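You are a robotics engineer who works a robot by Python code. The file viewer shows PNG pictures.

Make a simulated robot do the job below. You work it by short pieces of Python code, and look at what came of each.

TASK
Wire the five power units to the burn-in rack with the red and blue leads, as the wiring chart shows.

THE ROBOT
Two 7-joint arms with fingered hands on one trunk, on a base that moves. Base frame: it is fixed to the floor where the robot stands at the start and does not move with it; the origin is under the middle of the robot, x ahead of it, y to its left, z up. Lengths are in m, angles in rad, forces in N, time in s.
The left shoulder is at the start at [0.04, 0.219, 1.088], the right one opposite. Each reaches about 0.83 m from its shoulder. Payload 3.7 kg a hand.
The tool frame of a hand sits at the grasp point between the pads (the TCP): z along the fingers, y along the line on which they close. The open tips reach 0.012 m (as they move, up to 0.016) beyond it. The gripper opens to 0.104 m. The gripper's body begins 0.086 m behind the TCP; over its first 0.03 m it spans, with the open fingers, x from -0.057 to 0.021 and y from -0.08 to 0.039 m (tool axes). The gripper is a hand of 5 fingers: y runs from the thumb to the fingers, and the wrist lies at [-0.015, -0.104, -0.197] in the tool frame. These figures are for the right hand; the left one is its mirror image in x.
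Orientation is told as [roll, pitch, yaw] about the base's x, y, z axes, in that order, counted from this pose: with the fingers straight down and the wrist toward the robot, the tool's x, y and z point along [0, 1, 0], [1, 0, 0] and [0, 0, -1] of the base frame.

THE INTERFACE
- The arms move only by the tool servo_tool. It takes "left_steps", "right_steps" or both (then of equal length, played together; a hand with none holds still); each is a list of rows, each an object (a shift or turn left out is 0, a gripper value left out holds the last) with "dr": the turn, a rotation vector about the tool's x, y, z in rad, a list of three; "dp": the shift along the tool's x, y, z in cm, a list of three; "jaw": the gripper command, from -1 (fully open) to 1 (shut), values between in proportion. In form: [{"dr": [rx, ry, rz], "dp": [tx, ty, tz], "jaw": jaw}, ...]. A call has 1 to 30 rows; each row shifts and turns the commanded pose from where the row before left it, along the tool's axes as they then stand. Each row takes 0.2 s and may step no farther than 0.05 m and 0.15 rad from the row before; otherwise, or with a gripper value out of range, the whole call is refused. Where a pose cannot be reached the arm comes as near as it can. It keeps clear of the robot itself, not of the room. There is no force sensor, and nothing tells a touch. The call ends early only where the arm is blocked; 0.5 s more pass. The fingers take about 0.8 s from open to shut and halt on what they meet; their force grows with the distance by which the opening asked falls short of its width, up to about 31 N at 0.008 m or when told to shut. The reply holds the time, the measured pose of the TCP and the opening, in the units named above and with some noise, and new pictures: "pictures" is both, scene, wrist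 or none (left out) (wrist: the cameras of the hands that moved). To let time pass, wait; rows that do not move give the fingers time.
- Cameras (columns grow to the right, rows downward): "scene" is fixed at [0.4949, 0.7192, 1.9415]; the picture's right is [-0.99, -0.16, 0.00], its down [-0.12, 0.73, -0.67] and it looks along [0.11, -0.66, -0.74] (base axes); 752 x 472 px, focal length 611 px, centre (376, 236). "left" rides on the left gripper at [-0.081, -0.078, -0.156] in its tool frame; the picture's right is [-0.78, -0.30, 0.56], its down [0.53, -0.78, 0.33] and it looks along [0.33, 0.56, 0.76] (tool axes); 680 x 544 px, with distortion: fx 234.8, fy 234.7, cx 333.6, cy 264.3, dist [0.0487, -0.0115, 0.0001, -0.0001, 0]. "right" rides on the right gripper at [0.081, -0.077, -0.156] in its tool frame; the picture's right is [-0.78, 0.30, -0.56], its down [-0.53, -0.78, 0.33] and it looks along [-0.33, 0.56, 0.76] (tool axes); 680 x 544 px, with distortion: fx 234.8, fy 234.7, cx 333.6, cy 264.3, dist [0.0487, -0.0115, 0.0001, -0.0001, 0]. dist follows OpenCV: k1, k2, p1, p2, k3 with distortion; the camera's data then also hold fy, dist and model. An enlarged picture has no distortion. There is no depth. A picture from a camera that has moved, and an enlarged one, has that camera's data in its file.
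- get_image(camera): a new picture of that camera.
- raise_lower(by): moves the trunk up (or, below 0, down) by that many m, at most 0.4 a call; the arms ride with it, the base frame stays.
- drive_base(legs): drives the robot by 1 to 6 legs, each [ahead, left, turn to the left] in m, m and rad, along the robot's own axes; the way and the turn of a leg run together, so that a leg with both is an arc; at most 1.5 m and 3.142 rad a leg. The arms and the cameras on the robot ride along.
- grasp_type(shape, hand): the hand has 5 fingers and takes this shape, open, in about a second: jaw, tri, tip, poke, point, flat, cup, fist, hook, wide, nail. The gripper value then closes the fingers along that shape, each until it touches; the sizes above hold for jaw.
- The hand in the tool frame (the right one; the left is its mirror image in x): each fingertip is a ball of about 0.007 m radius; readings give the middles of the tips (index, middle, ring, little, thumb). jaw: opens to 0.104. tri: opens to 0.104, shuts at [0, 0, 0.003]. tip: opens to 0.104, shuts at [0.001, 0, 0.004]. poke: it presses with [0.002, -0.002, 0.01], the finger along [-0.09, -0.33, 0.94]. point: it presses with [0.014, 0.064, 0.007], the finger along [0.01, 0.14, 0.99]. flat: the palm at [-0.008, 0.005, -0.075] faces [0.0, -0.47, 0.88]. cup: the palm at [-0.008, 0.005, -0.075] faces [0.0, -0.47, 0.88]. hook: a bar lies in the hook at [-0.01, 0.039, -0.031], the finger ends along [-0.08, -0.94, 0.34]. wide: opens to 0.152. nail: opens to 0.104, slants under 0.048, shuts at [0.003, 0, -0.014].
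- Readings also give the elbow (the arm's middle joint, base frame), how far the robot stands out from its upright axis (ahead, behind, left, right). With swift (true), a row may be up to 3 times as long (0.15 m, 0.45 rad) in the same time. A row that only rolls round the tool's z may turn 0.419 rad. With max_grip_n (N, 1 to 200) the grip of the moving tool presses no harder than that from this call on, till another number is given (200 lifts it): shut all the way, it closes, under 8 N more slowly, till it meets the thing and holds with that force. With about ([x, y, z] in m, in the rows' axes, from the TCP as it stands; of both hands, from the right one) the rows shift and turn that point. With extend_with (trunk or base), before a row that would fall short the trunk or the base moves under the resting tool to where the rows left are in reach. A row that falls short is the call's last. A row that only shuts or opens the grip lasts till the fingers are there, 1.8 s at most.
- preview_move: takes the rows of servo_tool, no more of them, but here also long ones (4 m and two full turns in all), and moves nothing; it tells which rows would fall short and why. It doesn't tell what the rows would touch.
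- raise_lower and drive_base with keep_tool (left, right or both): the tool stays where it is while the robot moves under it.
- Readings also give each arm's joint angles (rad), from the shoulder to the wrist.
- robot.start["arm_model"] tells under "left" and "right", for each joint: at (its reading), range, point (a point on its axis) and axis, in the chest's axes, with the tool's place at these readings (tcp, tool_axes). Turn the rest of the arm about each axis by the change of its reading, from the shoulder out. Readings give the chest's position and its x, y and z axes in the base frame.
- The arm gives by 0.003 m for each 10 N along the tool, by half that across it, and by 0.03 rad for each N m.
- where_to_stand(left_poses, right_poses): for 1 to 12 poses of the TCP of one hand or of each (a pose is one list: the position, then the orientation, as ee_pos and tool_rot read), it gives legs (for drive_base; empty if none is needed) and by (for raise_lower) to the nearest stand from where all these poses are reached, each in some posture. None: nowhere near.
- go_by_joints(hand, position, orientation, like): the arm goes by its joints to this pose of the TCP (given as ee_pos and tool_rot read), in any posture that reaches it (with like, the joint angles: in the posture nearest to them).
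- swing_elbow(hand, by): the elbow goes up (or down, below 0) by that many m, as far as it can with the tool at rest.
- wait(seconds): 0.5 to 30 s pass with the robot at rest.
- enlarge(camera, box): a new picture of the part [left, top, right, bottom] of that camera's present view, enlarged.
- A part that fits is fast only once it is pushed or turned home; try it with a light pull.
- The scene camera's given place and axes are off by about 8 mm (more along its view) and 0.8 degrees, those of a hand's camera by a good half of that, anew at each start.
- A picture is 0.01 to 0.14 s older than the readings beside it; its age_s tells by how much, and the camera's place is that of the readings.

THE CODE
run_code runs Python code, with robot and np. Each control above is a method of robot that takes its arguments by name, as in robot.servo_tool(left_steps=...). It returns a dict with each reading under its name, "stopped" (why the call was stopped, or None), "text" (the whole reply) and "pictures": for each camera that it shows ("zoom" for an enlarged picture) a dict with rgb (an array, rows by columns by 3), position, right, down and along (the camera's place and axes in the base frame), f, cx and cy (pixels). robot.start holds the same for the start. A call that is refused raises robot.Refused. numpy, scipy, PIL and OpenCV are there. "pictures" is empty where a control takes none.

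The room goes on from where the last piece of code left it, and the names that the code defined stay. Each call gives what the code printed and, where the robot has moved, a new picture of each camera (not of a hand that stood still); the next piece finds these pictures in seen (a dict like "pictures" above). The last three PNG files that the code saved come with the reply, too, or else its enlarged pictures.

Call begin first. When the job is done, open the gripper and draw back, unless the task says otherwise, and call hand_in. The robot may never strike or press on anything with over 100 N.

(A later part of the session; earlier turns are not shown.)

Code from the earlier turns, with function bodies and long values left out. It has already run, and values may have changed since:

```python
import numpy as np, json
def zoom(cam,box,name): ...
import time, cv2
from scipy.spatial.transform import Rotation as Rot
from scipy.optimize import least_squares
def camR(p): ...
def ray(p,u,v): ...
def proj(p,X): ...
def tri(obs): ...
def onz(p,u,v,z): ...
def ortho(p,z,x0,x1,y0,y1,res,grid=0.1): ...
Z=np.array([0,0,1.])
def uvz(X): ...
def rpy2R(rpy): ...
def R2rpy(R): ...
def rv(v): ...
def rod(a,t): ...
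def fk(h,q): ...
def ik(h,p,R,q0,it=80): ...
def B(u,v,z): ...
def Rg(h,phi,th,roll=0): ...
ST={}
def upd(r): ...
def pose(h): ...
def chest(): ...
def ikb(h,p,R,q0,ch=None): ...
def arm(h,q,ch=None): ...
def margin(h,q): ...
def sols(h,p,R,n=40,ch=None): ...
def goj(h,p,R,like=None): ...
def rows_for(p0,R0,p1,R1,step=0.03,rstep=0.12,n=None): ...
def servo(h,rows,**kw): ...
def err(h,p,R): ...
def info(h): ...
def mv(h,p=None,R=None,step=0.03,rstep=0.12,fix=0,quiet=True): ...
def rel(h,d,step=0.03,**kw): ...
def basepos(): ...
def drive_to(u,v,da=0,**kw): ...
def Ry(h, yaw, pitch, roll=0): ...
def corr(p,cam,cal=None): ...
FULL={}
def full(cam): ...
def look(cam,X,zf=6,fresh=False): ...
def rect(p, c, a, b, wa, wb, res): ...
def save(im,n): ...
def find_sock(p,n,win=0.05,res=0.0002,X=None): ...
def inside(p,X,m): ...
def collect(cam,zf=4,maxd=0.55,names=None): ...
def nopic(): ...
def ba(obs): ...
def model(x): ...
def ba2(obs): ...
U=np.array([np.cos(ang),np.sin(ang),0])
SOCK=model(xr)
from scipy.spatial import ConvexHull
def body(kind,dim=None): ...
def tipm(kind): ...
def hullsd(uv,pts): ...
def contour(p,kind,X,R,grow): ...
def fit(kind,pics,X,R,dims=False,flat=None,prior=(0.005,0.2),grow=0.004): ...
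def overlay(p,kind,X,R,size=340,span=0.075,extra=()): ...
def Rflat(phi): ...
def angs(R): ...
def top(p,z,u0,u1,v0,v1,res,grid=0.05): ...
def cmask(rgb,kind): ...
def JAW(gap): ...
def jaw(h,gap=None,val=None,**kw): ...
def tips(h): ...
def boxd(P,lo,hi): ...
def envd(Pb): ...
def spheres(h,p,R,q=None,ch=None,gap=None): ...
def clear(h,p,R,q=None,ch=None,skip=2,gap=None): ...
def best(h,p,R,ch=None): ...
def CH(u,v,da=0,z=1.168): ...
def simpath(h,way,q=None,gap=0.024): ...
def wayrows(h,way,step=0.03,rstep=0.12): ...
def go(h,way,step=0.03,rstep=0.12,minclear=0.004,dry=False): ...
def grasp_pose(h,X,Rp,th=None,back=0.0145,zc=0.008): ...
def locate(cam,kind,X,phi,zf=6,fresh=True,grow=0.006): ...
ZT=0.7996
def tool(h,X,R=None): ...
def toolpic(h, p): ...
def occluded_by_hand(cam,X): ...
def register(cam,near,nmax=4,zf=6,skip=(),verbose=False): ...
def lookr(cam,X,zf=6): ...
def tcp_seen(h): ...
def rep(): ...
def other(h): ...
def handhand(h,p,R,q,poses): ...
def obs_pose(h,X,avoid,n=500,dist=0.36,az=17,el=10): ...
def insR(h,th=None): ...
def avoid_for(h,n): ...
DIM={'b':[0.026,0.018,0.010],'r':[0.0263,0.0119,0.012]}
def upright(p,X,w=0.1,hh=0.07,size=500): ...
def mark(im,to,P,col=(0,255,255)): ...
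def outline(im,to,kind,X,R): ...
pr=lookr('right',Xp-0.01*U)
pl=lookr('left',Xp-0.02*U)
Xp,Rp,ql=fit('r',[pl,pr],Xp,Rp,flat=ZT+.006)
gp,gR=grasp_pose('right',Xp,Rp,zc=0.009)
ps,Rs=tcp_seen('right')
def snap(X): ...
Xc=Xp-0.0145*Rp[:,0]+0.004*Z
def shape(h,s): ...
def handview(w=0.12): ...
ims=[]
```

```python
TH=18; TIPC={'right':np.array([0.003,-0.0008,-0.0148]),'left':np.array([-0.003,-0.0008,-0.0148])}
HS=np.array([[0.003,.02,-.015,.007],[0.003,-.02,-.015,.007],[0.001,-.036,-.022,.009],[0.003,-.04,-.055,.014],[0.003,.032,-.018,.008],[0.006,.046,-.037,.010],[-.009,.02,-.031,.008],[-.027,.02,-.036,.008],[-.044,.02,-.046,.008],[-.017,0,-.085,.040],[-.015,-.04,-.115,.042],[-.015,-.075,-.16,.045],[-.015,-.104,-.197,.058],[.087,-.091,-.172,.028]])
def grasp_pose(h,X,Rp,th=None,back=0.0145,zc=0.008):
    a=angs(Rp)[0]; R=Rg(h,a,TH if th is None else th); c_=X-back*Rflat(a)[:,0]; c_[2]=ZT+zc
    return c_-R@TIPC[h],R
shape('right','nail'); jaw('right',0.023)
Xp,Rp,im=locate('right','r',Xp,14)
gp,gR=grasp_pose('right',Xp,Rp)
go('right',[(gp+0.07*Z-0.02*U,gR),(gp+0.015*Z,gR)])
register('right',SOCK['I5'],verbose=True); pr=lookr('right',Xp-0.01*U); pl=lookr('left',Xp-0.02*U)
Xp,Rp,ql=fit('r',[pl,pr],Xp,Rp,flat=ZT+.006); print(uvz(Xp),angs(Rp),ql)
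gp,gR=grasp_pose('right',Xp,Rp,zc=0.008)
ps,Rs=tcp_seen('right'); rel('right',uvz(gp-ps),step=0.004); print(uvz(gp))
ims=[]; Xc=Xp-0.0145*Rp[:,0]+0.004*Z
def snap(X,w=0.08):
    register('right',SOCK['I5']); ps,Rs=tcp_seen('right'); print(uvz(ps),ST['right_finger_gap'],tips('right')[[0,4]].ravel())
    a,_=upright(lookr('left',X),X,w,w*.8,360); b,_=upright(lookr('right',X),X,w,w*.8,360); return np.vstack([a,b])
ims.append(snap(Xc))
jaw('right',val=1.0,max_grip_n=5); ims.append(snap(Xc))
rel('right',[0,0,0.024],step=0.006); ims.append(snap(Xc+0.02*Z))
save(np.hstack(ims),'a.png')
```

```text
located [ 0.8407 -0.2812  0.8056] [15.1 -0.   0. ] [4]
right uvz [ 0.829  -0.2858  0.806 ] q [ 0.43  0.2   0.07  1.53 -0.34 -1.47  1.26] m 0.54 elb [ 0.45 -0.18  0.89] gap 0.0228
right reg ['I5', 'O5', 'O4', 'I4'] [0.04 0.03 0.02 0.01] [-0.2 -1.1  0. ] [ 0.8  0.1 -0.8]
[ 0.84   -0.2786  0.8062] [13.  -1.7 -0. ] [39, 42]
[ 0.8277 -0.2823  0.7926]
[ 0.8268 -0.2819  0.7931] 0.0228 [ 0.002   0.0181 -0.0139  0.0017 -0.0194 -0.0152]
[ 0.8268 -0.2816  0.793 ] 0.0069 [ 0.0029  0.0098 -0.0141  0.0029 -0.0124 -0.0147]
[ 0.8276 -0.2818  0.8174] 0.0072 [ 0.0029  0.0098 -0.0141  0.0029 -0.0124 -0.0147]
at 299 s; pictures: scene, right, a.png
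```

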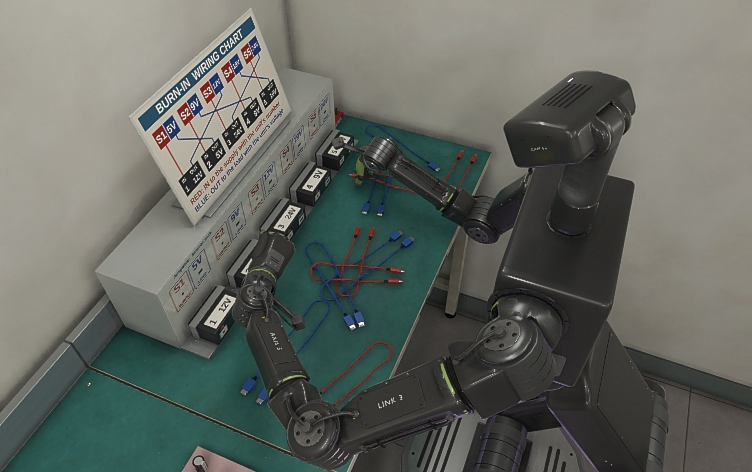

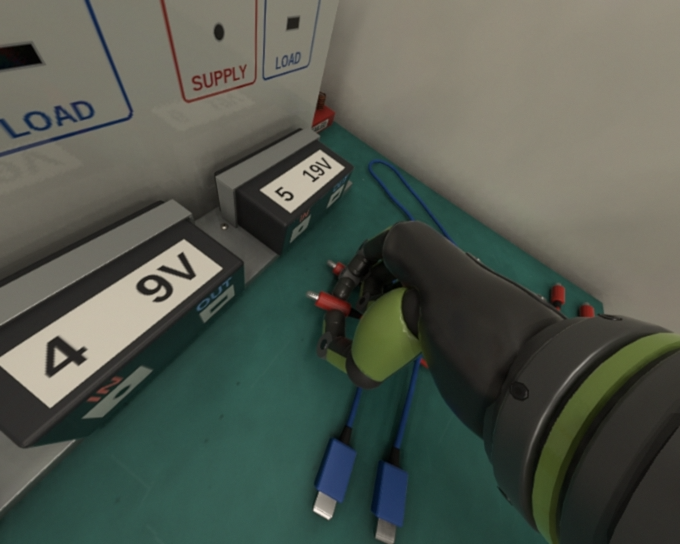

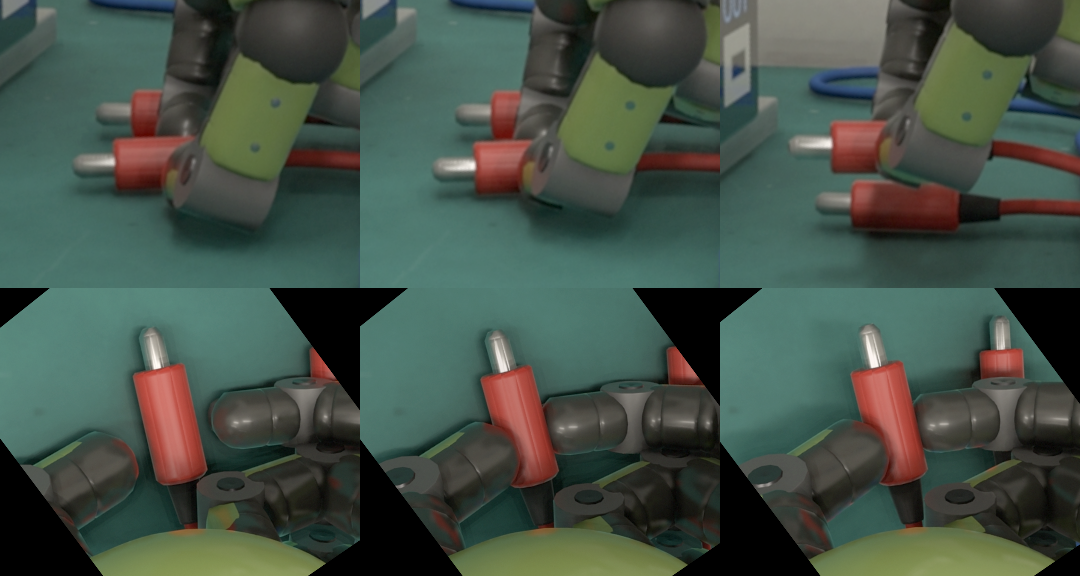

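```python
HOLD={}
def hold_est(h):
    kind,Xt,Rt=HOLD[h]; ps,Rs=tcp_seen(h); return kind,ps+Rs@Xt,Rs@Rt
def measure(h,near=None,two=True,show=True,grow=0.004,prior=(0.003,0.15)):
    o=other(h); register(h,near if near is not None else pose(h)[0]); kind,X0,R0=hold_est(h)
    pr=lookr(h,X0-0.008*R0[:,0]); pics=[pr]
    if two: pl=lookr(o,X0-0.008*R0[:,0]); pics.append(pl)
    Xf,Rf,ql=fit(kind,pics,X0,R0,grow=grow,prior=prior); ps,Rs=tcp_seen(h)
    HOLD[h]=(kind,Rs.T@(Xf-ps),Rs.T@Rf)
    print('plug',uvz(Xf),angs(Rf),ql,'in tool',np.round(1000*HOLD[h][1],1),'gap',ST[h+'_finger_gap'])
    im=None
    if show:
        ims=[]
        for p in pics[::-1]:
            a,to=upright(p,Xf-0.004*Rf[:,0],0.07,0.056,360); outline(a,to,kind,Xf,Rf); ims.append(a)
        im=np.vstack(ims)
    return Xf,Rf,im
HOLD['right']=('r',gR.T@(Xp-gp),gR.T@Rp)
ims=[]
for F in [5,12,20]:
    servo('right',[{'jaw':1.0}]*3,max_grip_n=F); Xf,Rf,im=measure('right'); ims.append(im); print(tips('right')[[0,4]].ravel())
save(np.hstack(ims),'a.png')
```

```text
plug [ 0.8401 -0.2761  0.8298] [14.4 -2.3  0.4] [39, 20] in tool [16.8 -2.1 -7.9] gap 0.0072
[ 0.0029  0.0098 -0.0141  0.0029 -0.0124 -0.0147]
plug [ 0.8399 -0.2753  0.8307] [22.  10.7 -0.2] [42, 14] in tool [17.  -3.  -8.6] gap 0.0064
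[ 0.0047  0.0097 -0.0135  0.0012 -0.013  -0.0153]
plug [ 0.8393 -0.2751  0.831 ] [23.6 12.  -0.5] [42, 14] in tool [16.7 -3.4 -9.1] gap 0.0059
[ 0.0037  0.0091 -0.0138  0.0019 -0.012  -0.0159]
at 302 s; pictures: scene, a.png
```

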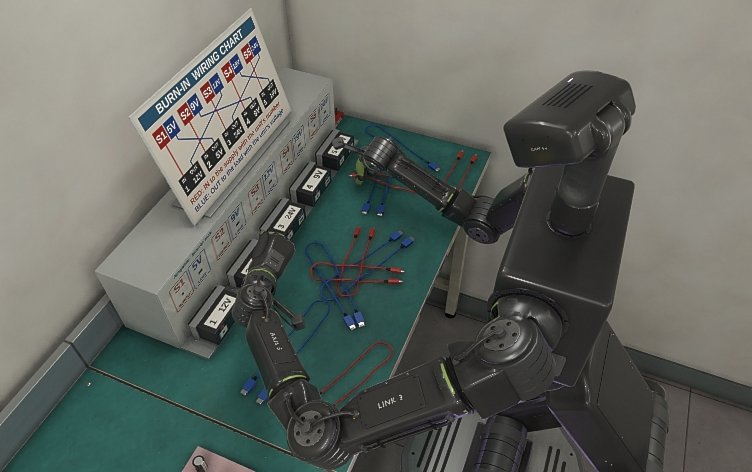

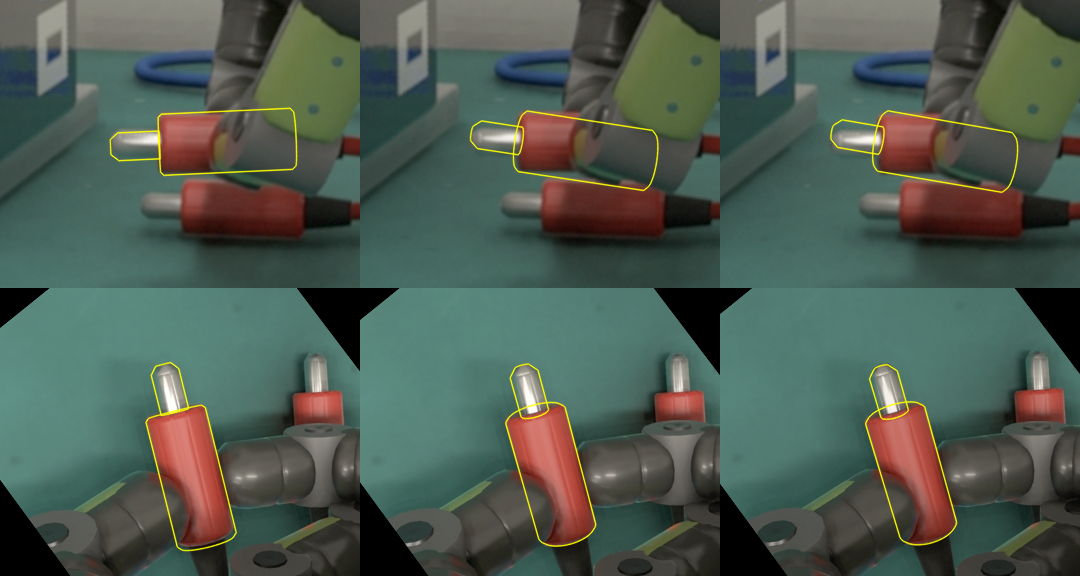

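```python
HOLD['right']=('r',HOLD['right'][1],gR.T@Rp)
p_=SOCK['I4']-0.045*U+0.0*Z; R_=Rg('right',0,TH)
go('right',[(pose('right')[0]+0.02*Z-0.015*U,pose('right')[1]),(p_-R_@HOLD['right'][1]+0.01*Z,R_),(p_-R_@HOLD['right'][1],R_)],step=0.015)
register('right',SOCK['I4'],verbose=True); kind,X0,R0=hold_est('right')
pr=lookr('right',X0-0.008*U); pl=lookr('left',X0-0.008*U); Xf,Rf,ql=fit('r',[pr,pl],X0,R0); print(uvz(Xf),angs(Rf),ql)
ims=[]
for p in [pl,pr]:
    a,to=upright(p,Xf-0.012*Rf[:,0],0.07,0.056,500); p2=dict(p); p2['rgb']=np.dstack([cmask(p['rgb'],'r')*120]*3).astype(np.uint8)
    b,to=upright(p2,Xf-0.012*Rf[:,0],0.07,0.056,500); outline(b,to,'r',Xf,Rf); ims.append(np.vstack([a,b]))
save(np.hstack(ims),'a.png')
```

```text
right uvz [ 0.8301 -0.1733  0.8163] q [ 0.54  0.06 -0.22  1.45 -0.54 -1.77  1.7 ] m 0.24 elb [ 0.48 -0.13  0.91] gap 0.0058
right reg ['I4', 'O4', 'O3', 'S4'] [0.02 0.03 0.01 0.02] [-0.1 -0.9 -0.6] [-1.4 -0.2  1.5]
[ 0.8437 -0.1709  0.8287] [ 1.8 -0.7  0.3] [34, 15]
at 305 s; pictures: scene, right, a.png
```

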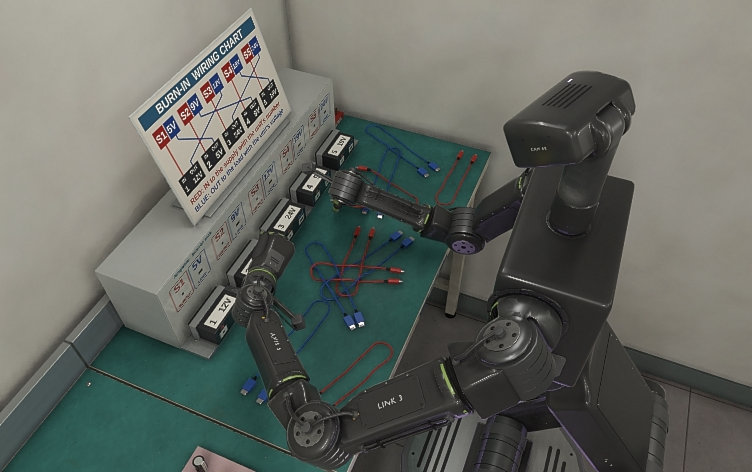

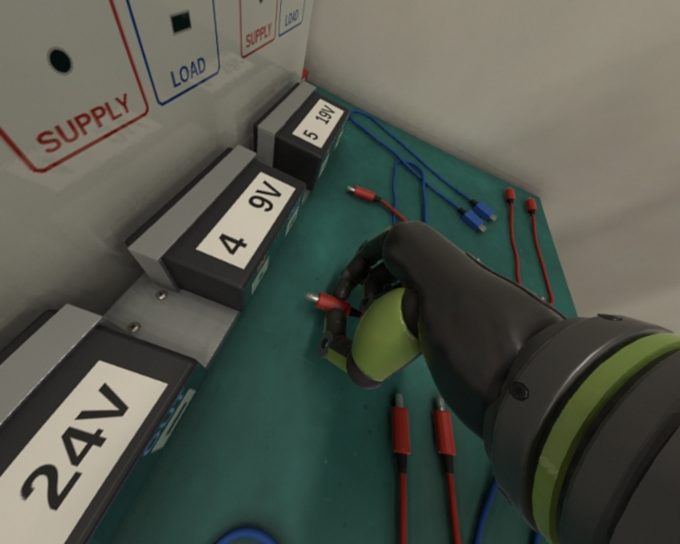

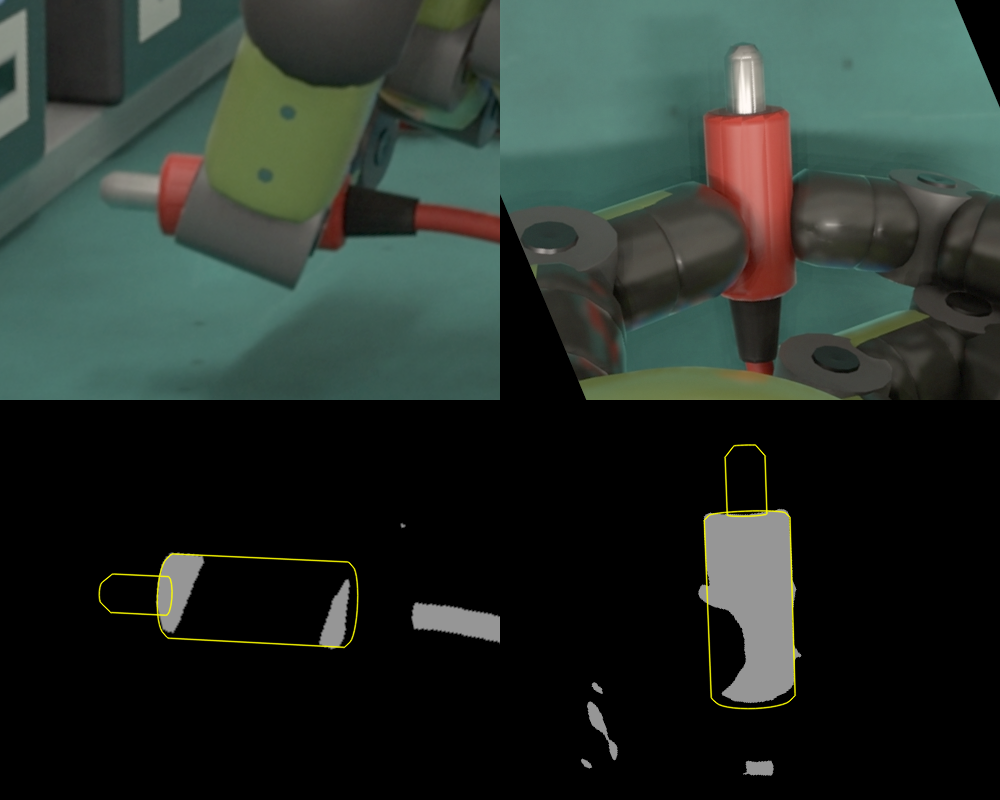

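```python
from scipy.ndimage import map_coordinates, gaussian_filter1d
PAR={'r':np.array([0.026,0.012,0.012,0.0095,0.0055,0.0055,0.010,0.0036,0.0025]),'b':np.array([0.026,0.018,0.010,0.0095,0.012,0.0045,0.010,0.0036,0.0025])}
def parts(kind,par=None):
    L,Wd,H,T,tw,th,bl,r1,r2=PAR[kind] if par is None else par; A=np.arange(24)*np.pi/12
    if kind=='b': tip=np.array([[x,sy*(tw/2-c),sz*(th/2-c)] for x,c in[(0,0),(T-.0015,0),(T,.001)] for sy in(-1,1) for sz in(-1,1)])
    else: tip=np.array([[x,r*np.cos(a),r*np.sin(a)] for x,r in[(0,tw/2),(T-.002,tw/2),(T-.0007,tw/2-.0007),(T,tw/2-.0016)] for a in A])
    boot=np.array([[x,r*np.cos(a),r*np.sin(a)] for x,r in[(-L,r1),(-L-bl,r2)] for a in A])
    return [body(kind,[L,Wd,H]),tip,boot]
def likes(c,kind,k):
    R,G,Bc=c[...,0],c[...,1],c[...,2]; mx=c.max(-1); sg=lambda x:1/(1+np.exp(-np.clip(x,-30,30)))
    if k==0: return sg((Bc-np.maximum(R,G)-0.12*Bc-4)/3) if kind=='b' else sg((R-np.maximum(G,Bc)-0.25*R-12)/4)
    if k==1: return sg((R-0.68*G)/5)*sg((G-0.72*R)/5)*sg((R-0.7*Bc)/5)*sg((Bc-0.7*G)/4)*sg((mx-45)/8)
    return sg((52-mx)/5)*sg((R-0.7*G)/2)
def edge_samples(p,kind,X,R,par,rad):
    P=parts(kind,par); s=p['f']/((X-p['position'])@p['along']); uvs=[proj(p,X+m@R.T) for m in P]; out=[]
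    if 'sm' not in p: p['sm']=cv2.GaussianBlur(p['rgb'].astype(np.float32),(0,0),0.9)
    img=p['sm']; H,Wd=img.shape[:2]
    for k in range(3):
        vs=ConvexHull(uvs[k]).vertices; a=uvs[k][vs]; b=np.roll(a,-1,0); ln=np.linalg.norm(b-a,axis=1); cum=np.r_[0,np.cumsum(ln)]
        n=max(8,int(cum[-1]/(s*0.0005))); t=(np.arange(n)+.5)*cum[-1]/n; i=np.searchsorted(cum,t)-1; f=(t-cum[i])/ln[i]
        pt=a[i]+(b-a)[i]*f[:,None]; d=(b-a)[i]/ln[i][:,None]; nr=np.stack([d[:,1],-d[:,0]],1); nr*=np.sign(((pt-a.mean(0))*nr).sum(1))[:,None]
        ok=(pt[:,0]>12)&(pt[:,1]>12)&(pt[:,0]<Wd-12)&(pt[:,1]<H-12)
        for j in range(3):
            if j!=k: ok&=hullsd(uvs[j],pt)>s*0.0004
        if not ok.any(): continue
        pt,nr,i,f=pt[ok],nr[ok],i[ok],f[ok]; m=max(2,int(round(s*0.0004/0.5))); m=max(m,4); N=int(rad*s/0.5)+m+1; o=np.arange(-N,N+1)*0.5
        g=pt[:,None]+o[None,:,None]*nr[:,None]
        c=np.stack([map_coordinates(img[...,ch],[g[...,1],g[...,0]],order=1,mode='nearest') for ch in range(3)],-1)
        gr=np.linalg.norm(np.gradient(c,axis=1),axis=2); lk=likes(c,kind,k)
        sc=gr[:,m:-m]*lk[:,:-2*m]*(1-(0.95 if k!=1 else 0.6)*lk[:,2*m:]); oo=o[m:-m]; sc=sc*np.exp(-.5*(oo/(rad*s*.8))**2)
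        j=sc.argmax(1); val=sc[np.arange(len(j)),j]; good=(val>0.9)&(j>0)&(j<len(oo)-1)
        for z in np.where(good)[0]:
            lo,hi=max(0,j[z]+m-3),j[z]+m+4; w=gr[z,lo:hi]**3; off=(w*o[lo:hi]).sum()/w.sum()
            out.append((k,vs[i[z]],vs[(i[z]+1)%len(vs)],f[z],*(pt[z]+off*nr[z]),*nr[z],min(1,val[z]/3)**.5*[1,.7,.8][k]))
    return np.array(out).reshape(-1,9),s
def efit(kind,pics,X,R,free=(),prior=(0.003,0.12),rads=(0.0015,0.001,0.0006,0.0005),flat=None,shift=0):
    par0=PAR[kind].copy(); free=list(free); nf=len(free); x=np.zeros(6+nf+2*len(pics))
    def get(x):
        par=par0.copy(); par[free]+=x[6:6+nf]; return X+x[:3],R@rv(x[3:6]*[kind=='b',1,1]),par
    for rad in rads:
        Xc,Rc,par=get(x); S=[edge_samples(p,kind,Xc,Rc,par,rad) for p in pics]; P0=parts(kind,par); off=np.cumsum([0]+[len(m) for m in P0]); P0=np.vstack(P0)
        def res(x,sep=False):
            Xc,Rc,par=get(x); P=np.vstack(parts(kind,par)) if nf else P0; out=[]
            for ii,(p,(E,s)) in enumerate(zip(pics,S)):
                if len(E)==0: out.append(np.zeros(0)); continue
                k=off[E[:,0].astype(int)]; Q=P[k+E[:,1].astype(int)]*(1-E[:,3:4])+P[k+E[:,2].astype(int)]*E[:,3:4]
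                e=((proj(p,Xc+Q@Rc.T)+x[6+nf+2*ii:8+nf+2*ii]*s*(shift>0)-E[:,4:6])*E[:,6:8]).sum(1)/s
                out.append(e if sep else np.sign(e)*np.sqrt(np.log1p((e/(rad/4))**2))*E[:,8]*(0.0005/rad)*4*(rad/.0005))
            if sep: return out
            out+=[x[:3]/prior[0],x[3:6]/prior[1],x[6:6+nf]/0.001,x[6+nf:]/(shift or 1)]
            if flat is not None: out.append([(Xc[2]-flat)/0.0003,Rc[2,0]/0.02,Rc[2,1]/0.02])
            return np.concatenate(out)
        x=least_squares(res,x,x_scale=np.r_[[.001]*3,[.05]*3,[.001]*(len(x)-6)],max_nfev=15).x
    Xc,Rc,par=get(x); ql=[[int(((np.abs(e)<0.0002)&(E[:,0]==k)).sum()) for k in range(3)] for e,(E,s) in zip(res(x,True),S)]
    return (Xc,Rc,ql,par) if nf else (Xc,Rc,ql)
def outline(im,to,kind,X,R):
    for m in parts(kind):
        uv=to(X+m@R.T); cv2.polylines(im,[(uv[ConvexHull(uv).vertices]*16).astype(np.int32)],True,(255,255,0),1,cv2.LINE_AA,4)
ims=[]
for kind,X,phi in [('r',onz(FULL['right'],400,408,.806),-76),('r',onz(FULL['right'],443,411,.806),-76),('b',onz(FULL['left'],494,77,.805),-115)]:
    pics=[lookr(c_,X-0.01*Rflat(phi)[:,0]) for c_ in ['right','left'] if inside(FULL[c_],X,10)]
    X1,R1,ql=fit(kind,pics,X,Rflat(phi),flat=ZT+DIM[kind][2]/2,grow=0.006); X2,R2,ql,par=efit(kind,pics,X1,R1,free=range(9),flat=ZT+DIM[kind][2]/2,shift=0.0003)
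    print(kind,uvz(X1),uvz(X2),angs(R2),ql,np.round(par*1000,2))
Xf,Rf,ql=efit('r',[pr,pl],Xf,Rf); print(uvz(Xf),angs(Rf),ql)
for p in [pl,pr]:
    a,to=upright(p,Xf-0.012*Rf[:,0],0.07,0.056,500); outline(a,to,'r',Xf,Rf); ims.append(a)
save(np.hstack(ims),'a.png')
```

```text
r [ 0.7548 -0.1264  0.8057] [ 0.7558 -0.1249  0.8074] [-80.6  -3.2  -0.1] [[132, 19, 31], [54, 0, 0]] [25.38 11.71 12.    9.37  5.5   5.5  10.01  3.86  2.65]
r [ 0.7195 -0.1359  0.8057] [ 0.7192 -0.1354  0.8057] [-80.8  -2.   -0. ] [[142, 25, 48], [101, 0, 0]] [25.89 11.74 12.    9.3   5.39  5.5  11.07  3.95  2.67]
b [ 0.6689 -0.1259  0.8047] [ 0.666  -0.127   0.8047] [-104.8   -0.5    0.1] [[0, 15, 0], [1, 0, 0]] [26.   18.   10.4   9.39 11.86  4.4  10.    3.6   2.5 ]
[ 0.844  -0.1707  0.8288] [3.7 1.9 0.2] [[56, 21, 17], [16, 18, 44]]
at 305 s; pictures: a.png
```

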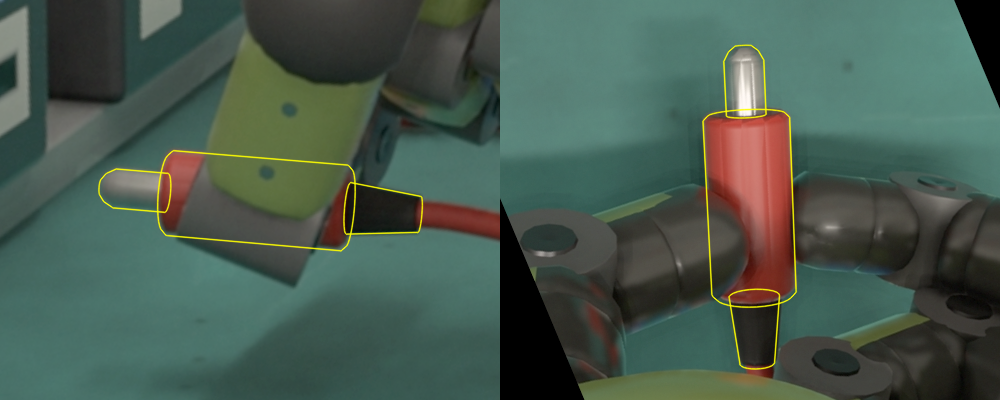

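```python
PAR['r']=np.array([0.0257,0.0118,0.012,0.0094,0.0054,0.0055,0.010,0.0039,0.0026]); PAR['b']=np.array([0.0257,0.0179,0.010,0.0094,0.0119,0.0044,0.010,0.0039,0.0026])
DIM={'b':[0.026,0.018,0.010],'r':[0.026,0.012,0.012]}
ps,Rs=tcp_seen('right'); HOLD['right']=('r',Rs.T@(Xf-ps),Rs.T@Rf)
LAST={}
def measure(h,near=None,two=True,coarse=False,prior=(0.002,0.08),sock=None):
    o=other(h); register(h,near if near is not None else pose(h)[0],skip=USED); kind,X0,R0=hold_est(h)
    pics=[lookr(h,X0-0.012*R0[:,0])]
    if two: pics.append(lookr(o,X0-0.012*R0[:,0]))
    if coarse: X0,R0,ql=fit(kind,pics,X0,R0,prior=(0.003,0.06))
    Xf,Rf,ql=efit(kind,pics,X0,R0,prior=prior,rads=(0.0025,0.0015,0.001,0.0006,0.0005)); ps,Rs=tcp_seen(h)
    HOLD[h]=(kind,Rs.T@(Xf-ps),Rs.T@Rf); LAST.update(h=h,kind=kind,X=Xf,R=Rf,pics=pics,ql=ql)
    s='plug %s'%uvz(Xf) if sock is None else 'tip-sock %s'%np.round(1000*uvz(Xf+PAR[kind][3]*Rf[:,0]-SOCK[sock]),1)
    print(s,angs(Rf),ql,'tool',np.round(1000*HOLD[h][1],1),'gap',ST[h+'_finger_gap']); return Xf,Rf
USED=set()
def view(sock=None,size=380,draw=True):
    ims=[]; X,R,kind=LAST['X'],LAST['R'],LAST['kind']
    for p in LAST['pics'][::-1]:
        a,to=upright(p,X-0.008*R[:,0],0.07,0.056,size)
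        if draw: outline(a,to,kind,X,R)
        if sock: mark(a,to,SOCK[sock])
        ims.append(a)
    return np.vstack(ims)
def move_plug(h,Xd,Rd=None,step=0.004):
    kind,X,R=hold_est(h); ps,Rs=tcp_seen(h)
    if Rd is None: dR=np.eye(3)
    elif kind=='r': dR=Rot.align_vectors([Rd[:,0]],[R[:,0]])[0].as_matrix()
    else: dR=Rd@R.T
    p1=Xd+dR@(ps-X); R1=dR@Rs; c_=clear(h,p1,R1,skip=2)
    if c_[0]<0.001: raise RuntimeError(f'clearance {c_}')
    return servo(h,rows_for(ps,Rs,p1,R1,step,0.04))
def align(h,n,gap=0.003,tol=0.0005,it=5,atol=1.5):
    kind=HOLD[h][0]; T=PAR[kind][3]
    for k in range(it):
        kind,X,R=hold_est(h); e=uvz(X+T*R[:,0]-SOCK[n]); a=angs(R); a=a[:2] if kind=='r' else a
        if k>0 and max(abs(e[1]),abs(e[2]))<tol and np.abs(a).max()<atol and abs(e[0]+gap)<0.0012: return True
        if np.abs(a).max()<atol*.7: move_plug(h,SOCK[n]-gap*U-T*R[:,0])
        else: move_plug(h,SOCK[n]-(T+gap)*U,Rflat(0))
        measure(h,SOCK[n],sock=n)
    kind,X,R=hold_est(h); e=uvz(X+T*R[:,0]-SOCK[n]); return max(abs(e[1]),abs(e[2]))<tol*1.5
align('right','I4',gap=0.012,it=1); print(align('right','I4')); info('right'); save(view('I4',450),'a.png')
```

```text
tip-sock [-11.6   0.2   1. ] [ 1.   0.8 -0.2] [[59, 28, 30], [26, 25, 31]] tool [16.9 -3.6 -7.9] gap 0.006
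tip-sock [-1.7 -0.5 -0.7] [-0.9  0.8 -0.1] [[54, 21, 41], [33, 6, 37]] tool [17.2 -3.2 -8.1] gap 0.0056
tip-sock [-2.9 -0.9 -1.3] [-1.5  0.4 -0.2] [[50, 11, 42], [33, 9, 31]] tool [17.2 -3.  -7.9] gap 0.0056
tip-sock [-3.7  0.3  0.3] [-0.3 -0.1  0.3] [[54, 19, 42], [27, 15, 33]] tool [17.2 -3.  -8. ] gap 0.0056
True
right uvz [ 0.8605 -0.1715  0.8185] q [ 0.68  0.04 -0.23  1.23 -0.53 -1.76  1.75] m 0.25 elb [ 0.51 -0.12  0.94] gap 0.0056
at 309 s; pictures: scene, right, a.png
```

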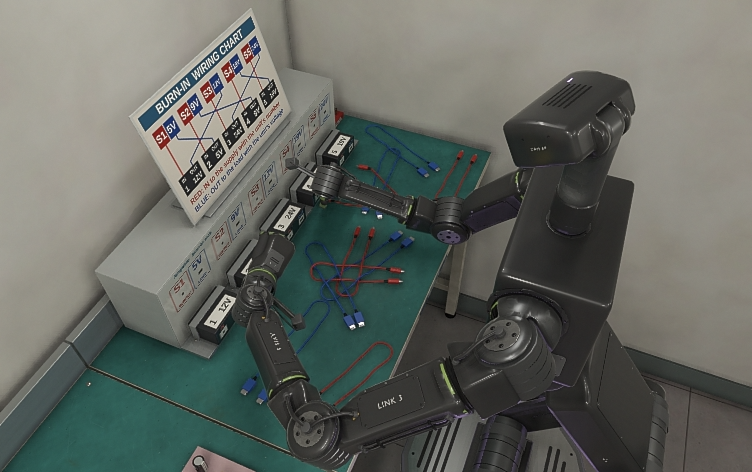

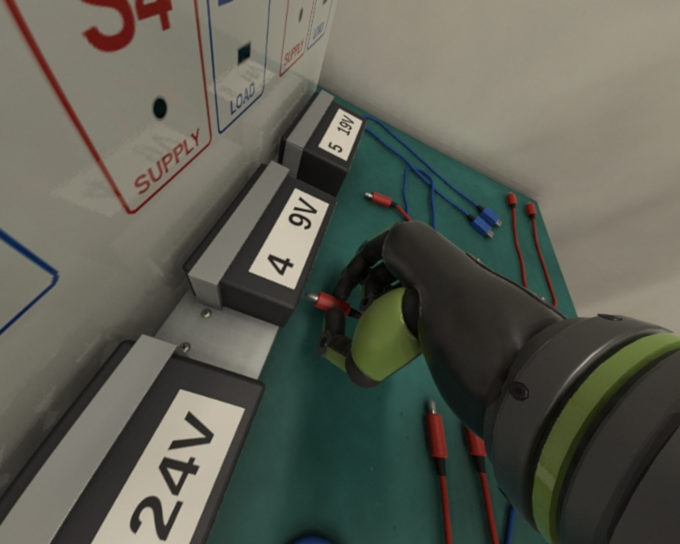

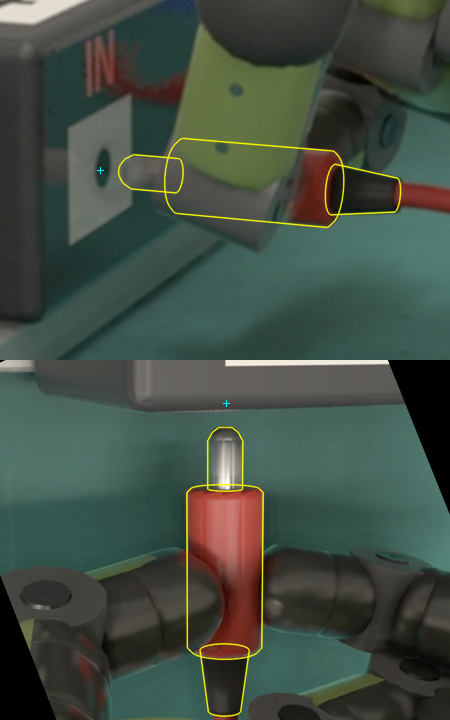

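```python
def measure(h,near=None,two=True,coarse=False,prior=(0.002,0.08),sock=None,rads=(0.0025,0.0015,0.001,0.0006,0.0005),X0=None):
    o=other(h); near=near if near is not None else pose(h)[0]; register(h,near,skip=USED); kind,X1,R0=hold_est(h); X0=X1 if X0 is None else X0
    pics=[lookr(h,X0-0.012*R0[:,0])]
    if two: register(o,near,nmax=3,skip=USED); pics.append(lookr(o,X0-0.012*R0[:,0]))
    if coarse: X0,R0,ql=fit(kind,pics,X0,R0,prior=(0.003,0.06))
    Xf,Rf,ql=efit(kind,pics,X0,R0,prior=prior,rads=rads); ps,Rs=tcp_seen(h)
    HOLD[h]=(kind,Rs.T@(Xf-ps),Rs.T@Rf); LAST.update(h=h,kind=kind,X=Xf,R=Rf,pics=pics,ql=ql)
    s='plug %s'%uvz(Xf) if sock is None else 'tip-sock %s'%np.round(1000*uvz(Xf+PAR[kind][3]*Rf[:,0]-SOCK[sock]),1)
    print(s,angs(Rf),ql,'tool',np.round(1000*HOLD[h][1],1),'gap',ST[h+'_finger_gap']); return Xf,Rf
measure('right',SOCK['I4'],sock='I4'); ims=[view('I4',300)]
for d in [0.006,0.004,0.004]:
    rel('right',[d,0,0],step=0.002); measure('right',SOCK['I4'],sock='I4'); ims.append(view('I4',300))
save(np.hstack(ims),'a.png')
```

```text
tip-sock [-3.6  0.1 -0.1] [-0.3 -0.2  0.2] [[53, 15, 42], [31, 19, 34]] tool [17.2 -2.8 -7.6] gap 0.0056
right reg ['S4'] [0.01] [-1.4 -0.5 -0.7] [-0.3  0.4  0.1]
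tip-sock [0.6 0.8 0.7] [0.7 1.  0.3] [[56, 12, 20], [23, 4, 21]] tool [16.4 -3.  -6.9] gap 0.005
right reg ['S4'] [0.01] [-1.4 -1.3  0.3] [0.  0.5 0.3]
tip-sock [3.1 0.6 1. ] [2.1 0.9 0.2] [[46, 8, 15], [28, 0, 37]] tool [17.1 -2.9 -7.1] gap 0.0047
right reg ['S4'] [0.] [-0.2 -0.1 -0.1] [-0.   0.1  0. ]
tip-sock [4.6 0.8 1. ] [1.9 1.9 0.2] [[47, 0, 15], [31, 0, 35]] tool [16.3 -2.9 -7.6] gap 0.0047
at 312 s; pictures: scene, right, a.png
```

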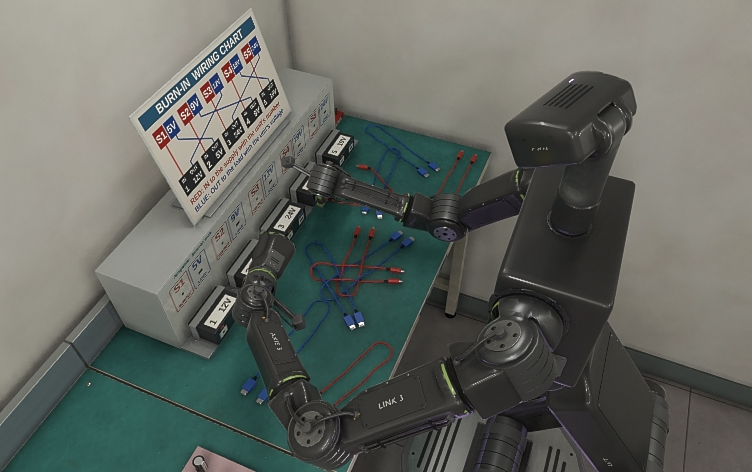

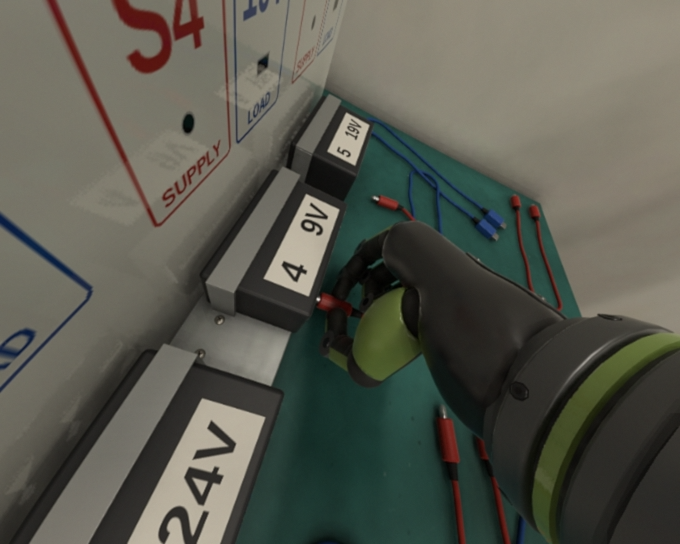

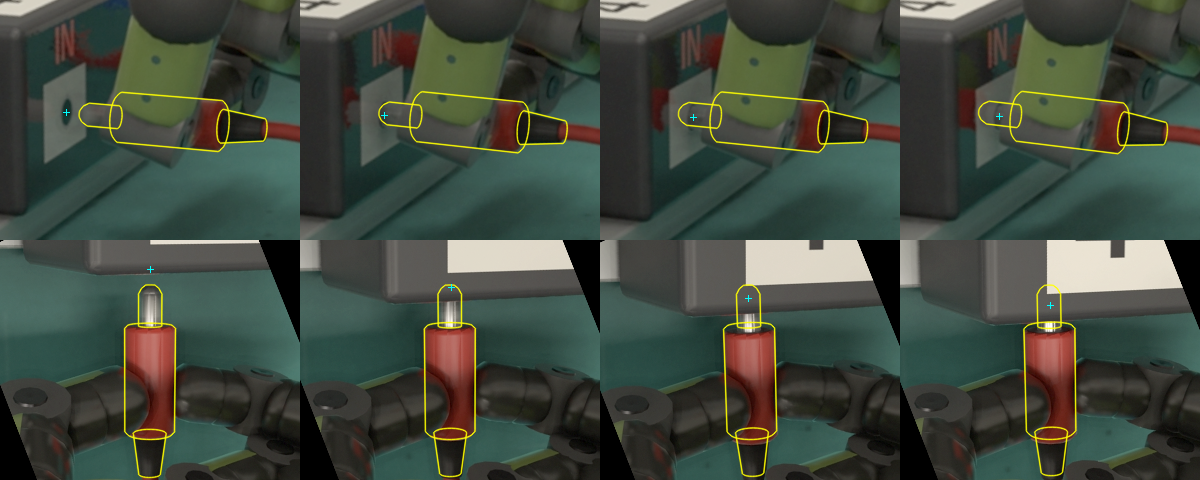

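```python
ims=[]
for d in [0.003,0.003]:
    rel('right',[d,0,0],step=0.002); measure('right',SOCK['I4'],sock='I4'); ims.append(view('I4',450,draw=False)); info('right'); print(ST['chest position'],ST['right_tool_rot'],tips('right')[[0,4]].ravel())
save(np.hstack(ims),'a.png')
```

```text
right reg ['S4'] [0.01] [-1.4 -1.6  0.7] [0.2 0.5 0.4]
tip-sock [5.3 1.4 1.4] [2.3 2.8 0.2] [[44, 2, 16], [33, 4, 38]] tool [15.2 -2.9 -8.1] gap 0.0047
right uvz [ 0.8739 -0.1732  0.8181] q [ 0.73  0.02 -0.22  1.13 -0.53 -1.72  1.76] m 0.29 elb [ 0.53 -0.12  0.95] gap 0.0047
[0.278, 0.0336, 1.169] [0.275, -0.001, -1.857] [ 0.0041  0.0082 -0.0127  0.0011 -0.012  -0.0156]
right reg ['S4'] [0.01] [-1.  -0.9  0.4] [0.1 0.3 0.2]
tip-sock [9.4 0.3 0.7] [0.7 2.2 0.2] [[37, 1, 19], [31, 0, 38]] tool [15.1 -2.6 -8.4] gap 0.0047
right uvz [ 0.8781 -0.1706  0.8183] q [ 0.74  0.02 -0.22  1.11 -0.53 -1.71  1.77] m 0.30 elb [ 0.53 -0.12  0.95] gap 0.0047
[0.2781, 0.0336, 1.169] [0.275, -0.001, -1.857] [ 0.0039  0.0083 -0.0132  0.0011 -0.012  -0.0156]
at 313 s; pictures: scene, right, a.png
```

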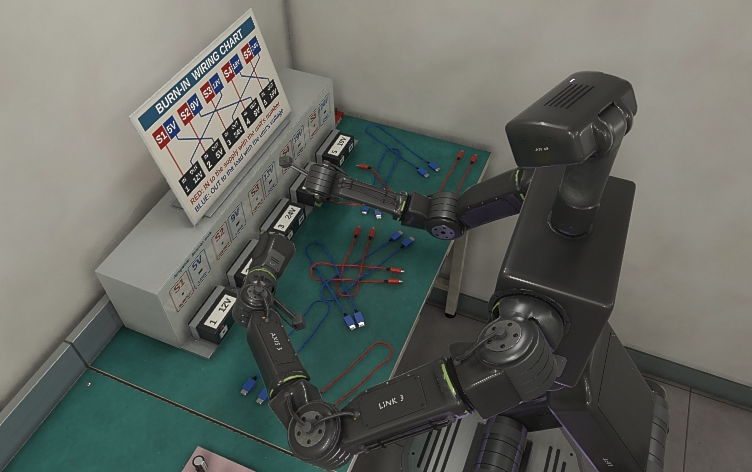

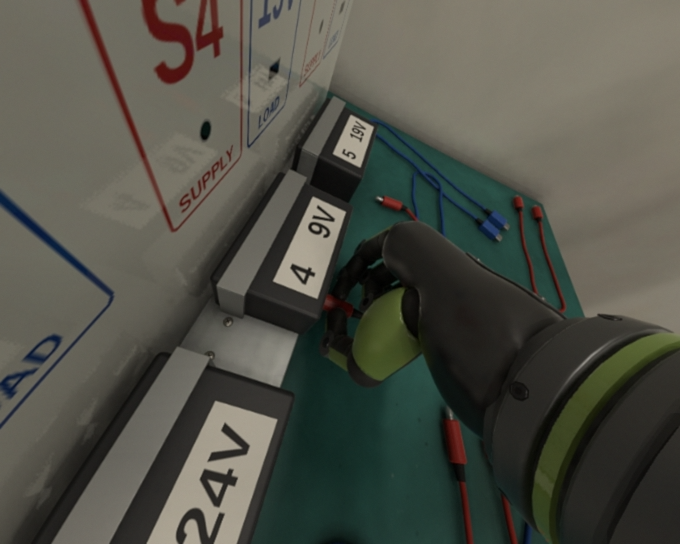

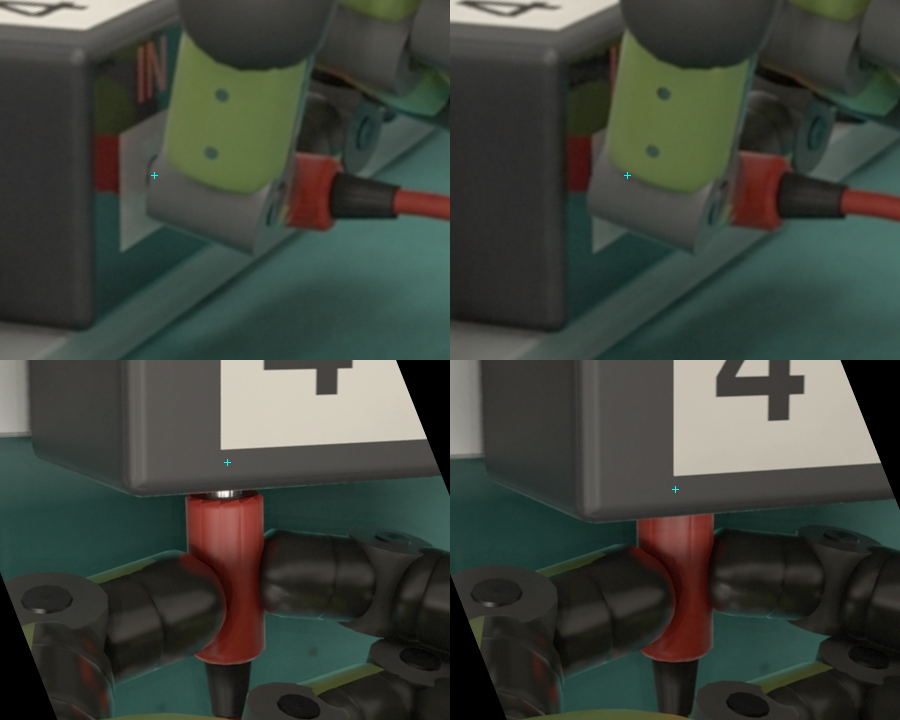

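```python
for d in [0.002,-0.006,-0.003,-0.002]:
    rel('right',[d,0,0],step=0.002); print(d,uvz(pose('right')[0])); measure('right',SOCK['I4'],sock='I4')
save(view('I4',450,draw=False),'a.png')
```

```text
0.002 [ 0.8783 -0.1706  0.8182]
right reg ['S4'] [0.01] [-1.  -0.9  0.3] [0.1 0.4 0.2]
tip-sock [9.5 0.3 0.8] [0.6 2.2 0.2] [[36, 1, 21], [33, 0, 36]] tool [15.  -2.6 -8.5] gap 0.005
-0.006 [ 0.8777 -0.1704  0.8183]
right reg ['S4'] [0.01] [-2.  -1.4  0.2] [-0.   0.7  0.4]
tip-sock [9.2 0.5 0.8] [-0.1  1.6  0.3] [[40, 1, 18], [30, 0, 36]] tool [15.5 -2.3 -8. ] gap 0.0049
-0.003 [ 0.876  -0.1703  0.8182]
right reg ['S4'] [0.01] [-1.3 -1.4  0.6] [0.2 0.5 0.4]
tip-sock [8.1 0.2 0.4] [-2.1 -0.   0.3] [[31, 2, 42], [29, 3, 19]] tool [15.6 -1.8 -7. ] gap 0.0045
-0.002 [ 0.8725 -0.1718  0.8176]
right reg ['S4'] [0.01] [-1.5 -0.9 -0.2] [-0.1  0.5  0.2]
tip-sock [ 5.7  0.4 -0.1] [-3.2 -0.8  0.4] [[32, 1, 16], [24, 5, 18]] tool [15.6 -1.7 -6.4] gap 0.0055
at 317 s; pictures: scene, right, a.png
```

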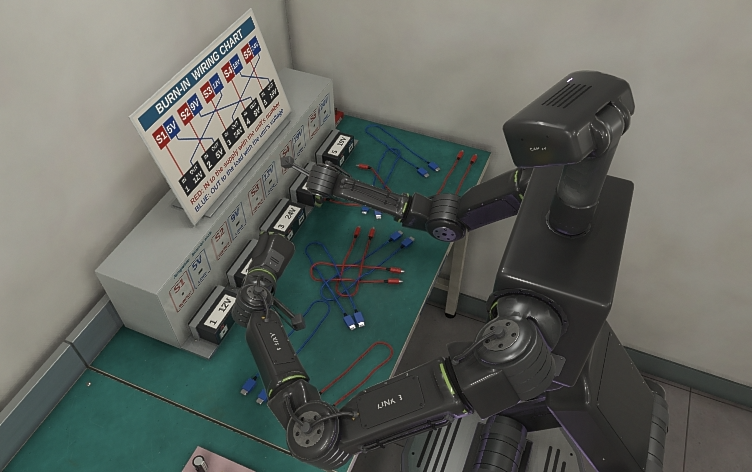

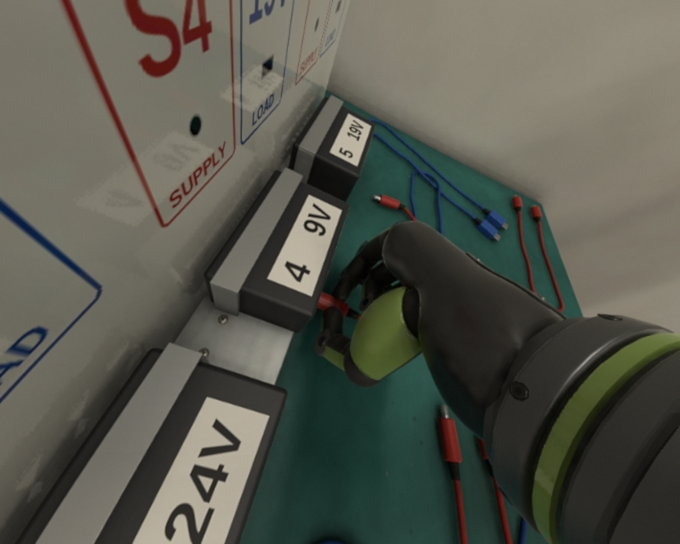

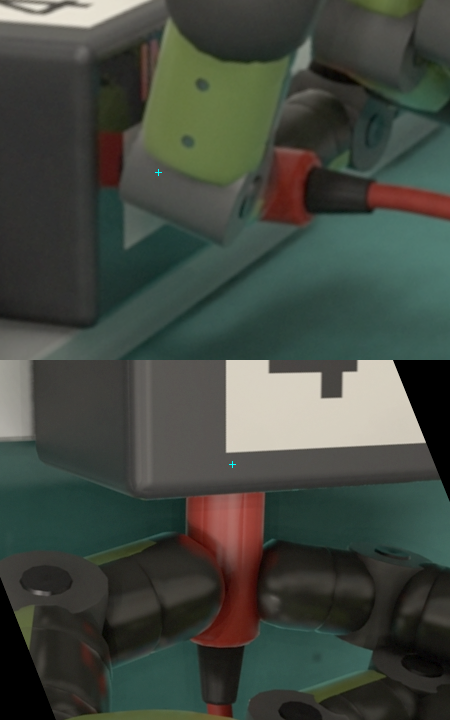

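```python
for d in [0.006,0.003,0.002]:
    rel('right',[d,0,0],step=0.002); print(d,uvz(pose('right')[0])); Xf,Rf=measure('right',SOCK['I4'],sock='I4')
rel('right',[-0.002,0,0]); jaw('right',0.024); print(uvz(pose('right')[0]))
rel('right',[-0.006,0,0.004],step=0.004); rel('right',[-0.02,0,0.04],step=0.01)
def check(n,kind,cams=('left','right'),size=380,reg=True):
    X0=SOCK[n].copy(); R0=Rflat(0); pics=[]
    for c_ in cams:
        if reg: register(c_,SOCK[n],nmax=3,skip=USED|{n})
        pics.append(lookr(c_,X0-0.012*U))
    X,R,ql=efit(kind,pics,X0,R0,prior=(0.002,0.08),rads=(0.0025,0.0015,0.001,0.0006,0.0005))
    print('check',n,'front-face',np.round(1000*uvz(X-SOCK[n]),1),angs(R),ql); LAST.update(kind=kind,X=X,R=R,pics=pics[::-1]); return view(n,size)
a=check('I4','r',size=450); save(np.hstack([a,view('I4',450,draw=False)]),'a.png')
```

```text
0.006 [ 0.8776 -0.1713  0.8178]
right reg ['S4'] [0.01] [-1.2 -0.1 -0.7] [-0.3  0.3  0. ]
tip-sock [9.3 0.4 0.8] [-2.5  0.5  0.4] [[40, 2, 16], [36, 0, 34]] tool [13.9 -2.2 -8. ] gap 0.0055
0.003 [ 0.8775 -0.1713  0.8174]
right reg ['S4'] [0.01] [-1.1  0.  -0.8] [-0.3  0.3 -0. ]
tip-sock [ 9.5 -0.4  0.5] [-1.2  1.3  0.2] [[34, 1, 15], [38, 2, 36]] tool [14.2 -2.1 -8.4] gap 0.0054
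0.002 [ 0.8784 -0.1709  0.8174]
right reg ['S4'] [0.01] [-1.6 -1.   0.1] [-0.   0.5  0.3]
tip-sock [9.3 1.  1. ] [-0.5  1.7  0.3] [[29, 2, 13], [45, 1, 35]] tool [13.8 -2.1 -8.4] gap 0.0055
[ 0.8814 -0.1715  0.8172]
check I4 front-face [-0.1  0.   0.1] [-0.1  0.6  0. ] [[79, 2, 39], [110, 2, 45]]
at 324 s; pictures: scene, right, a.png
```

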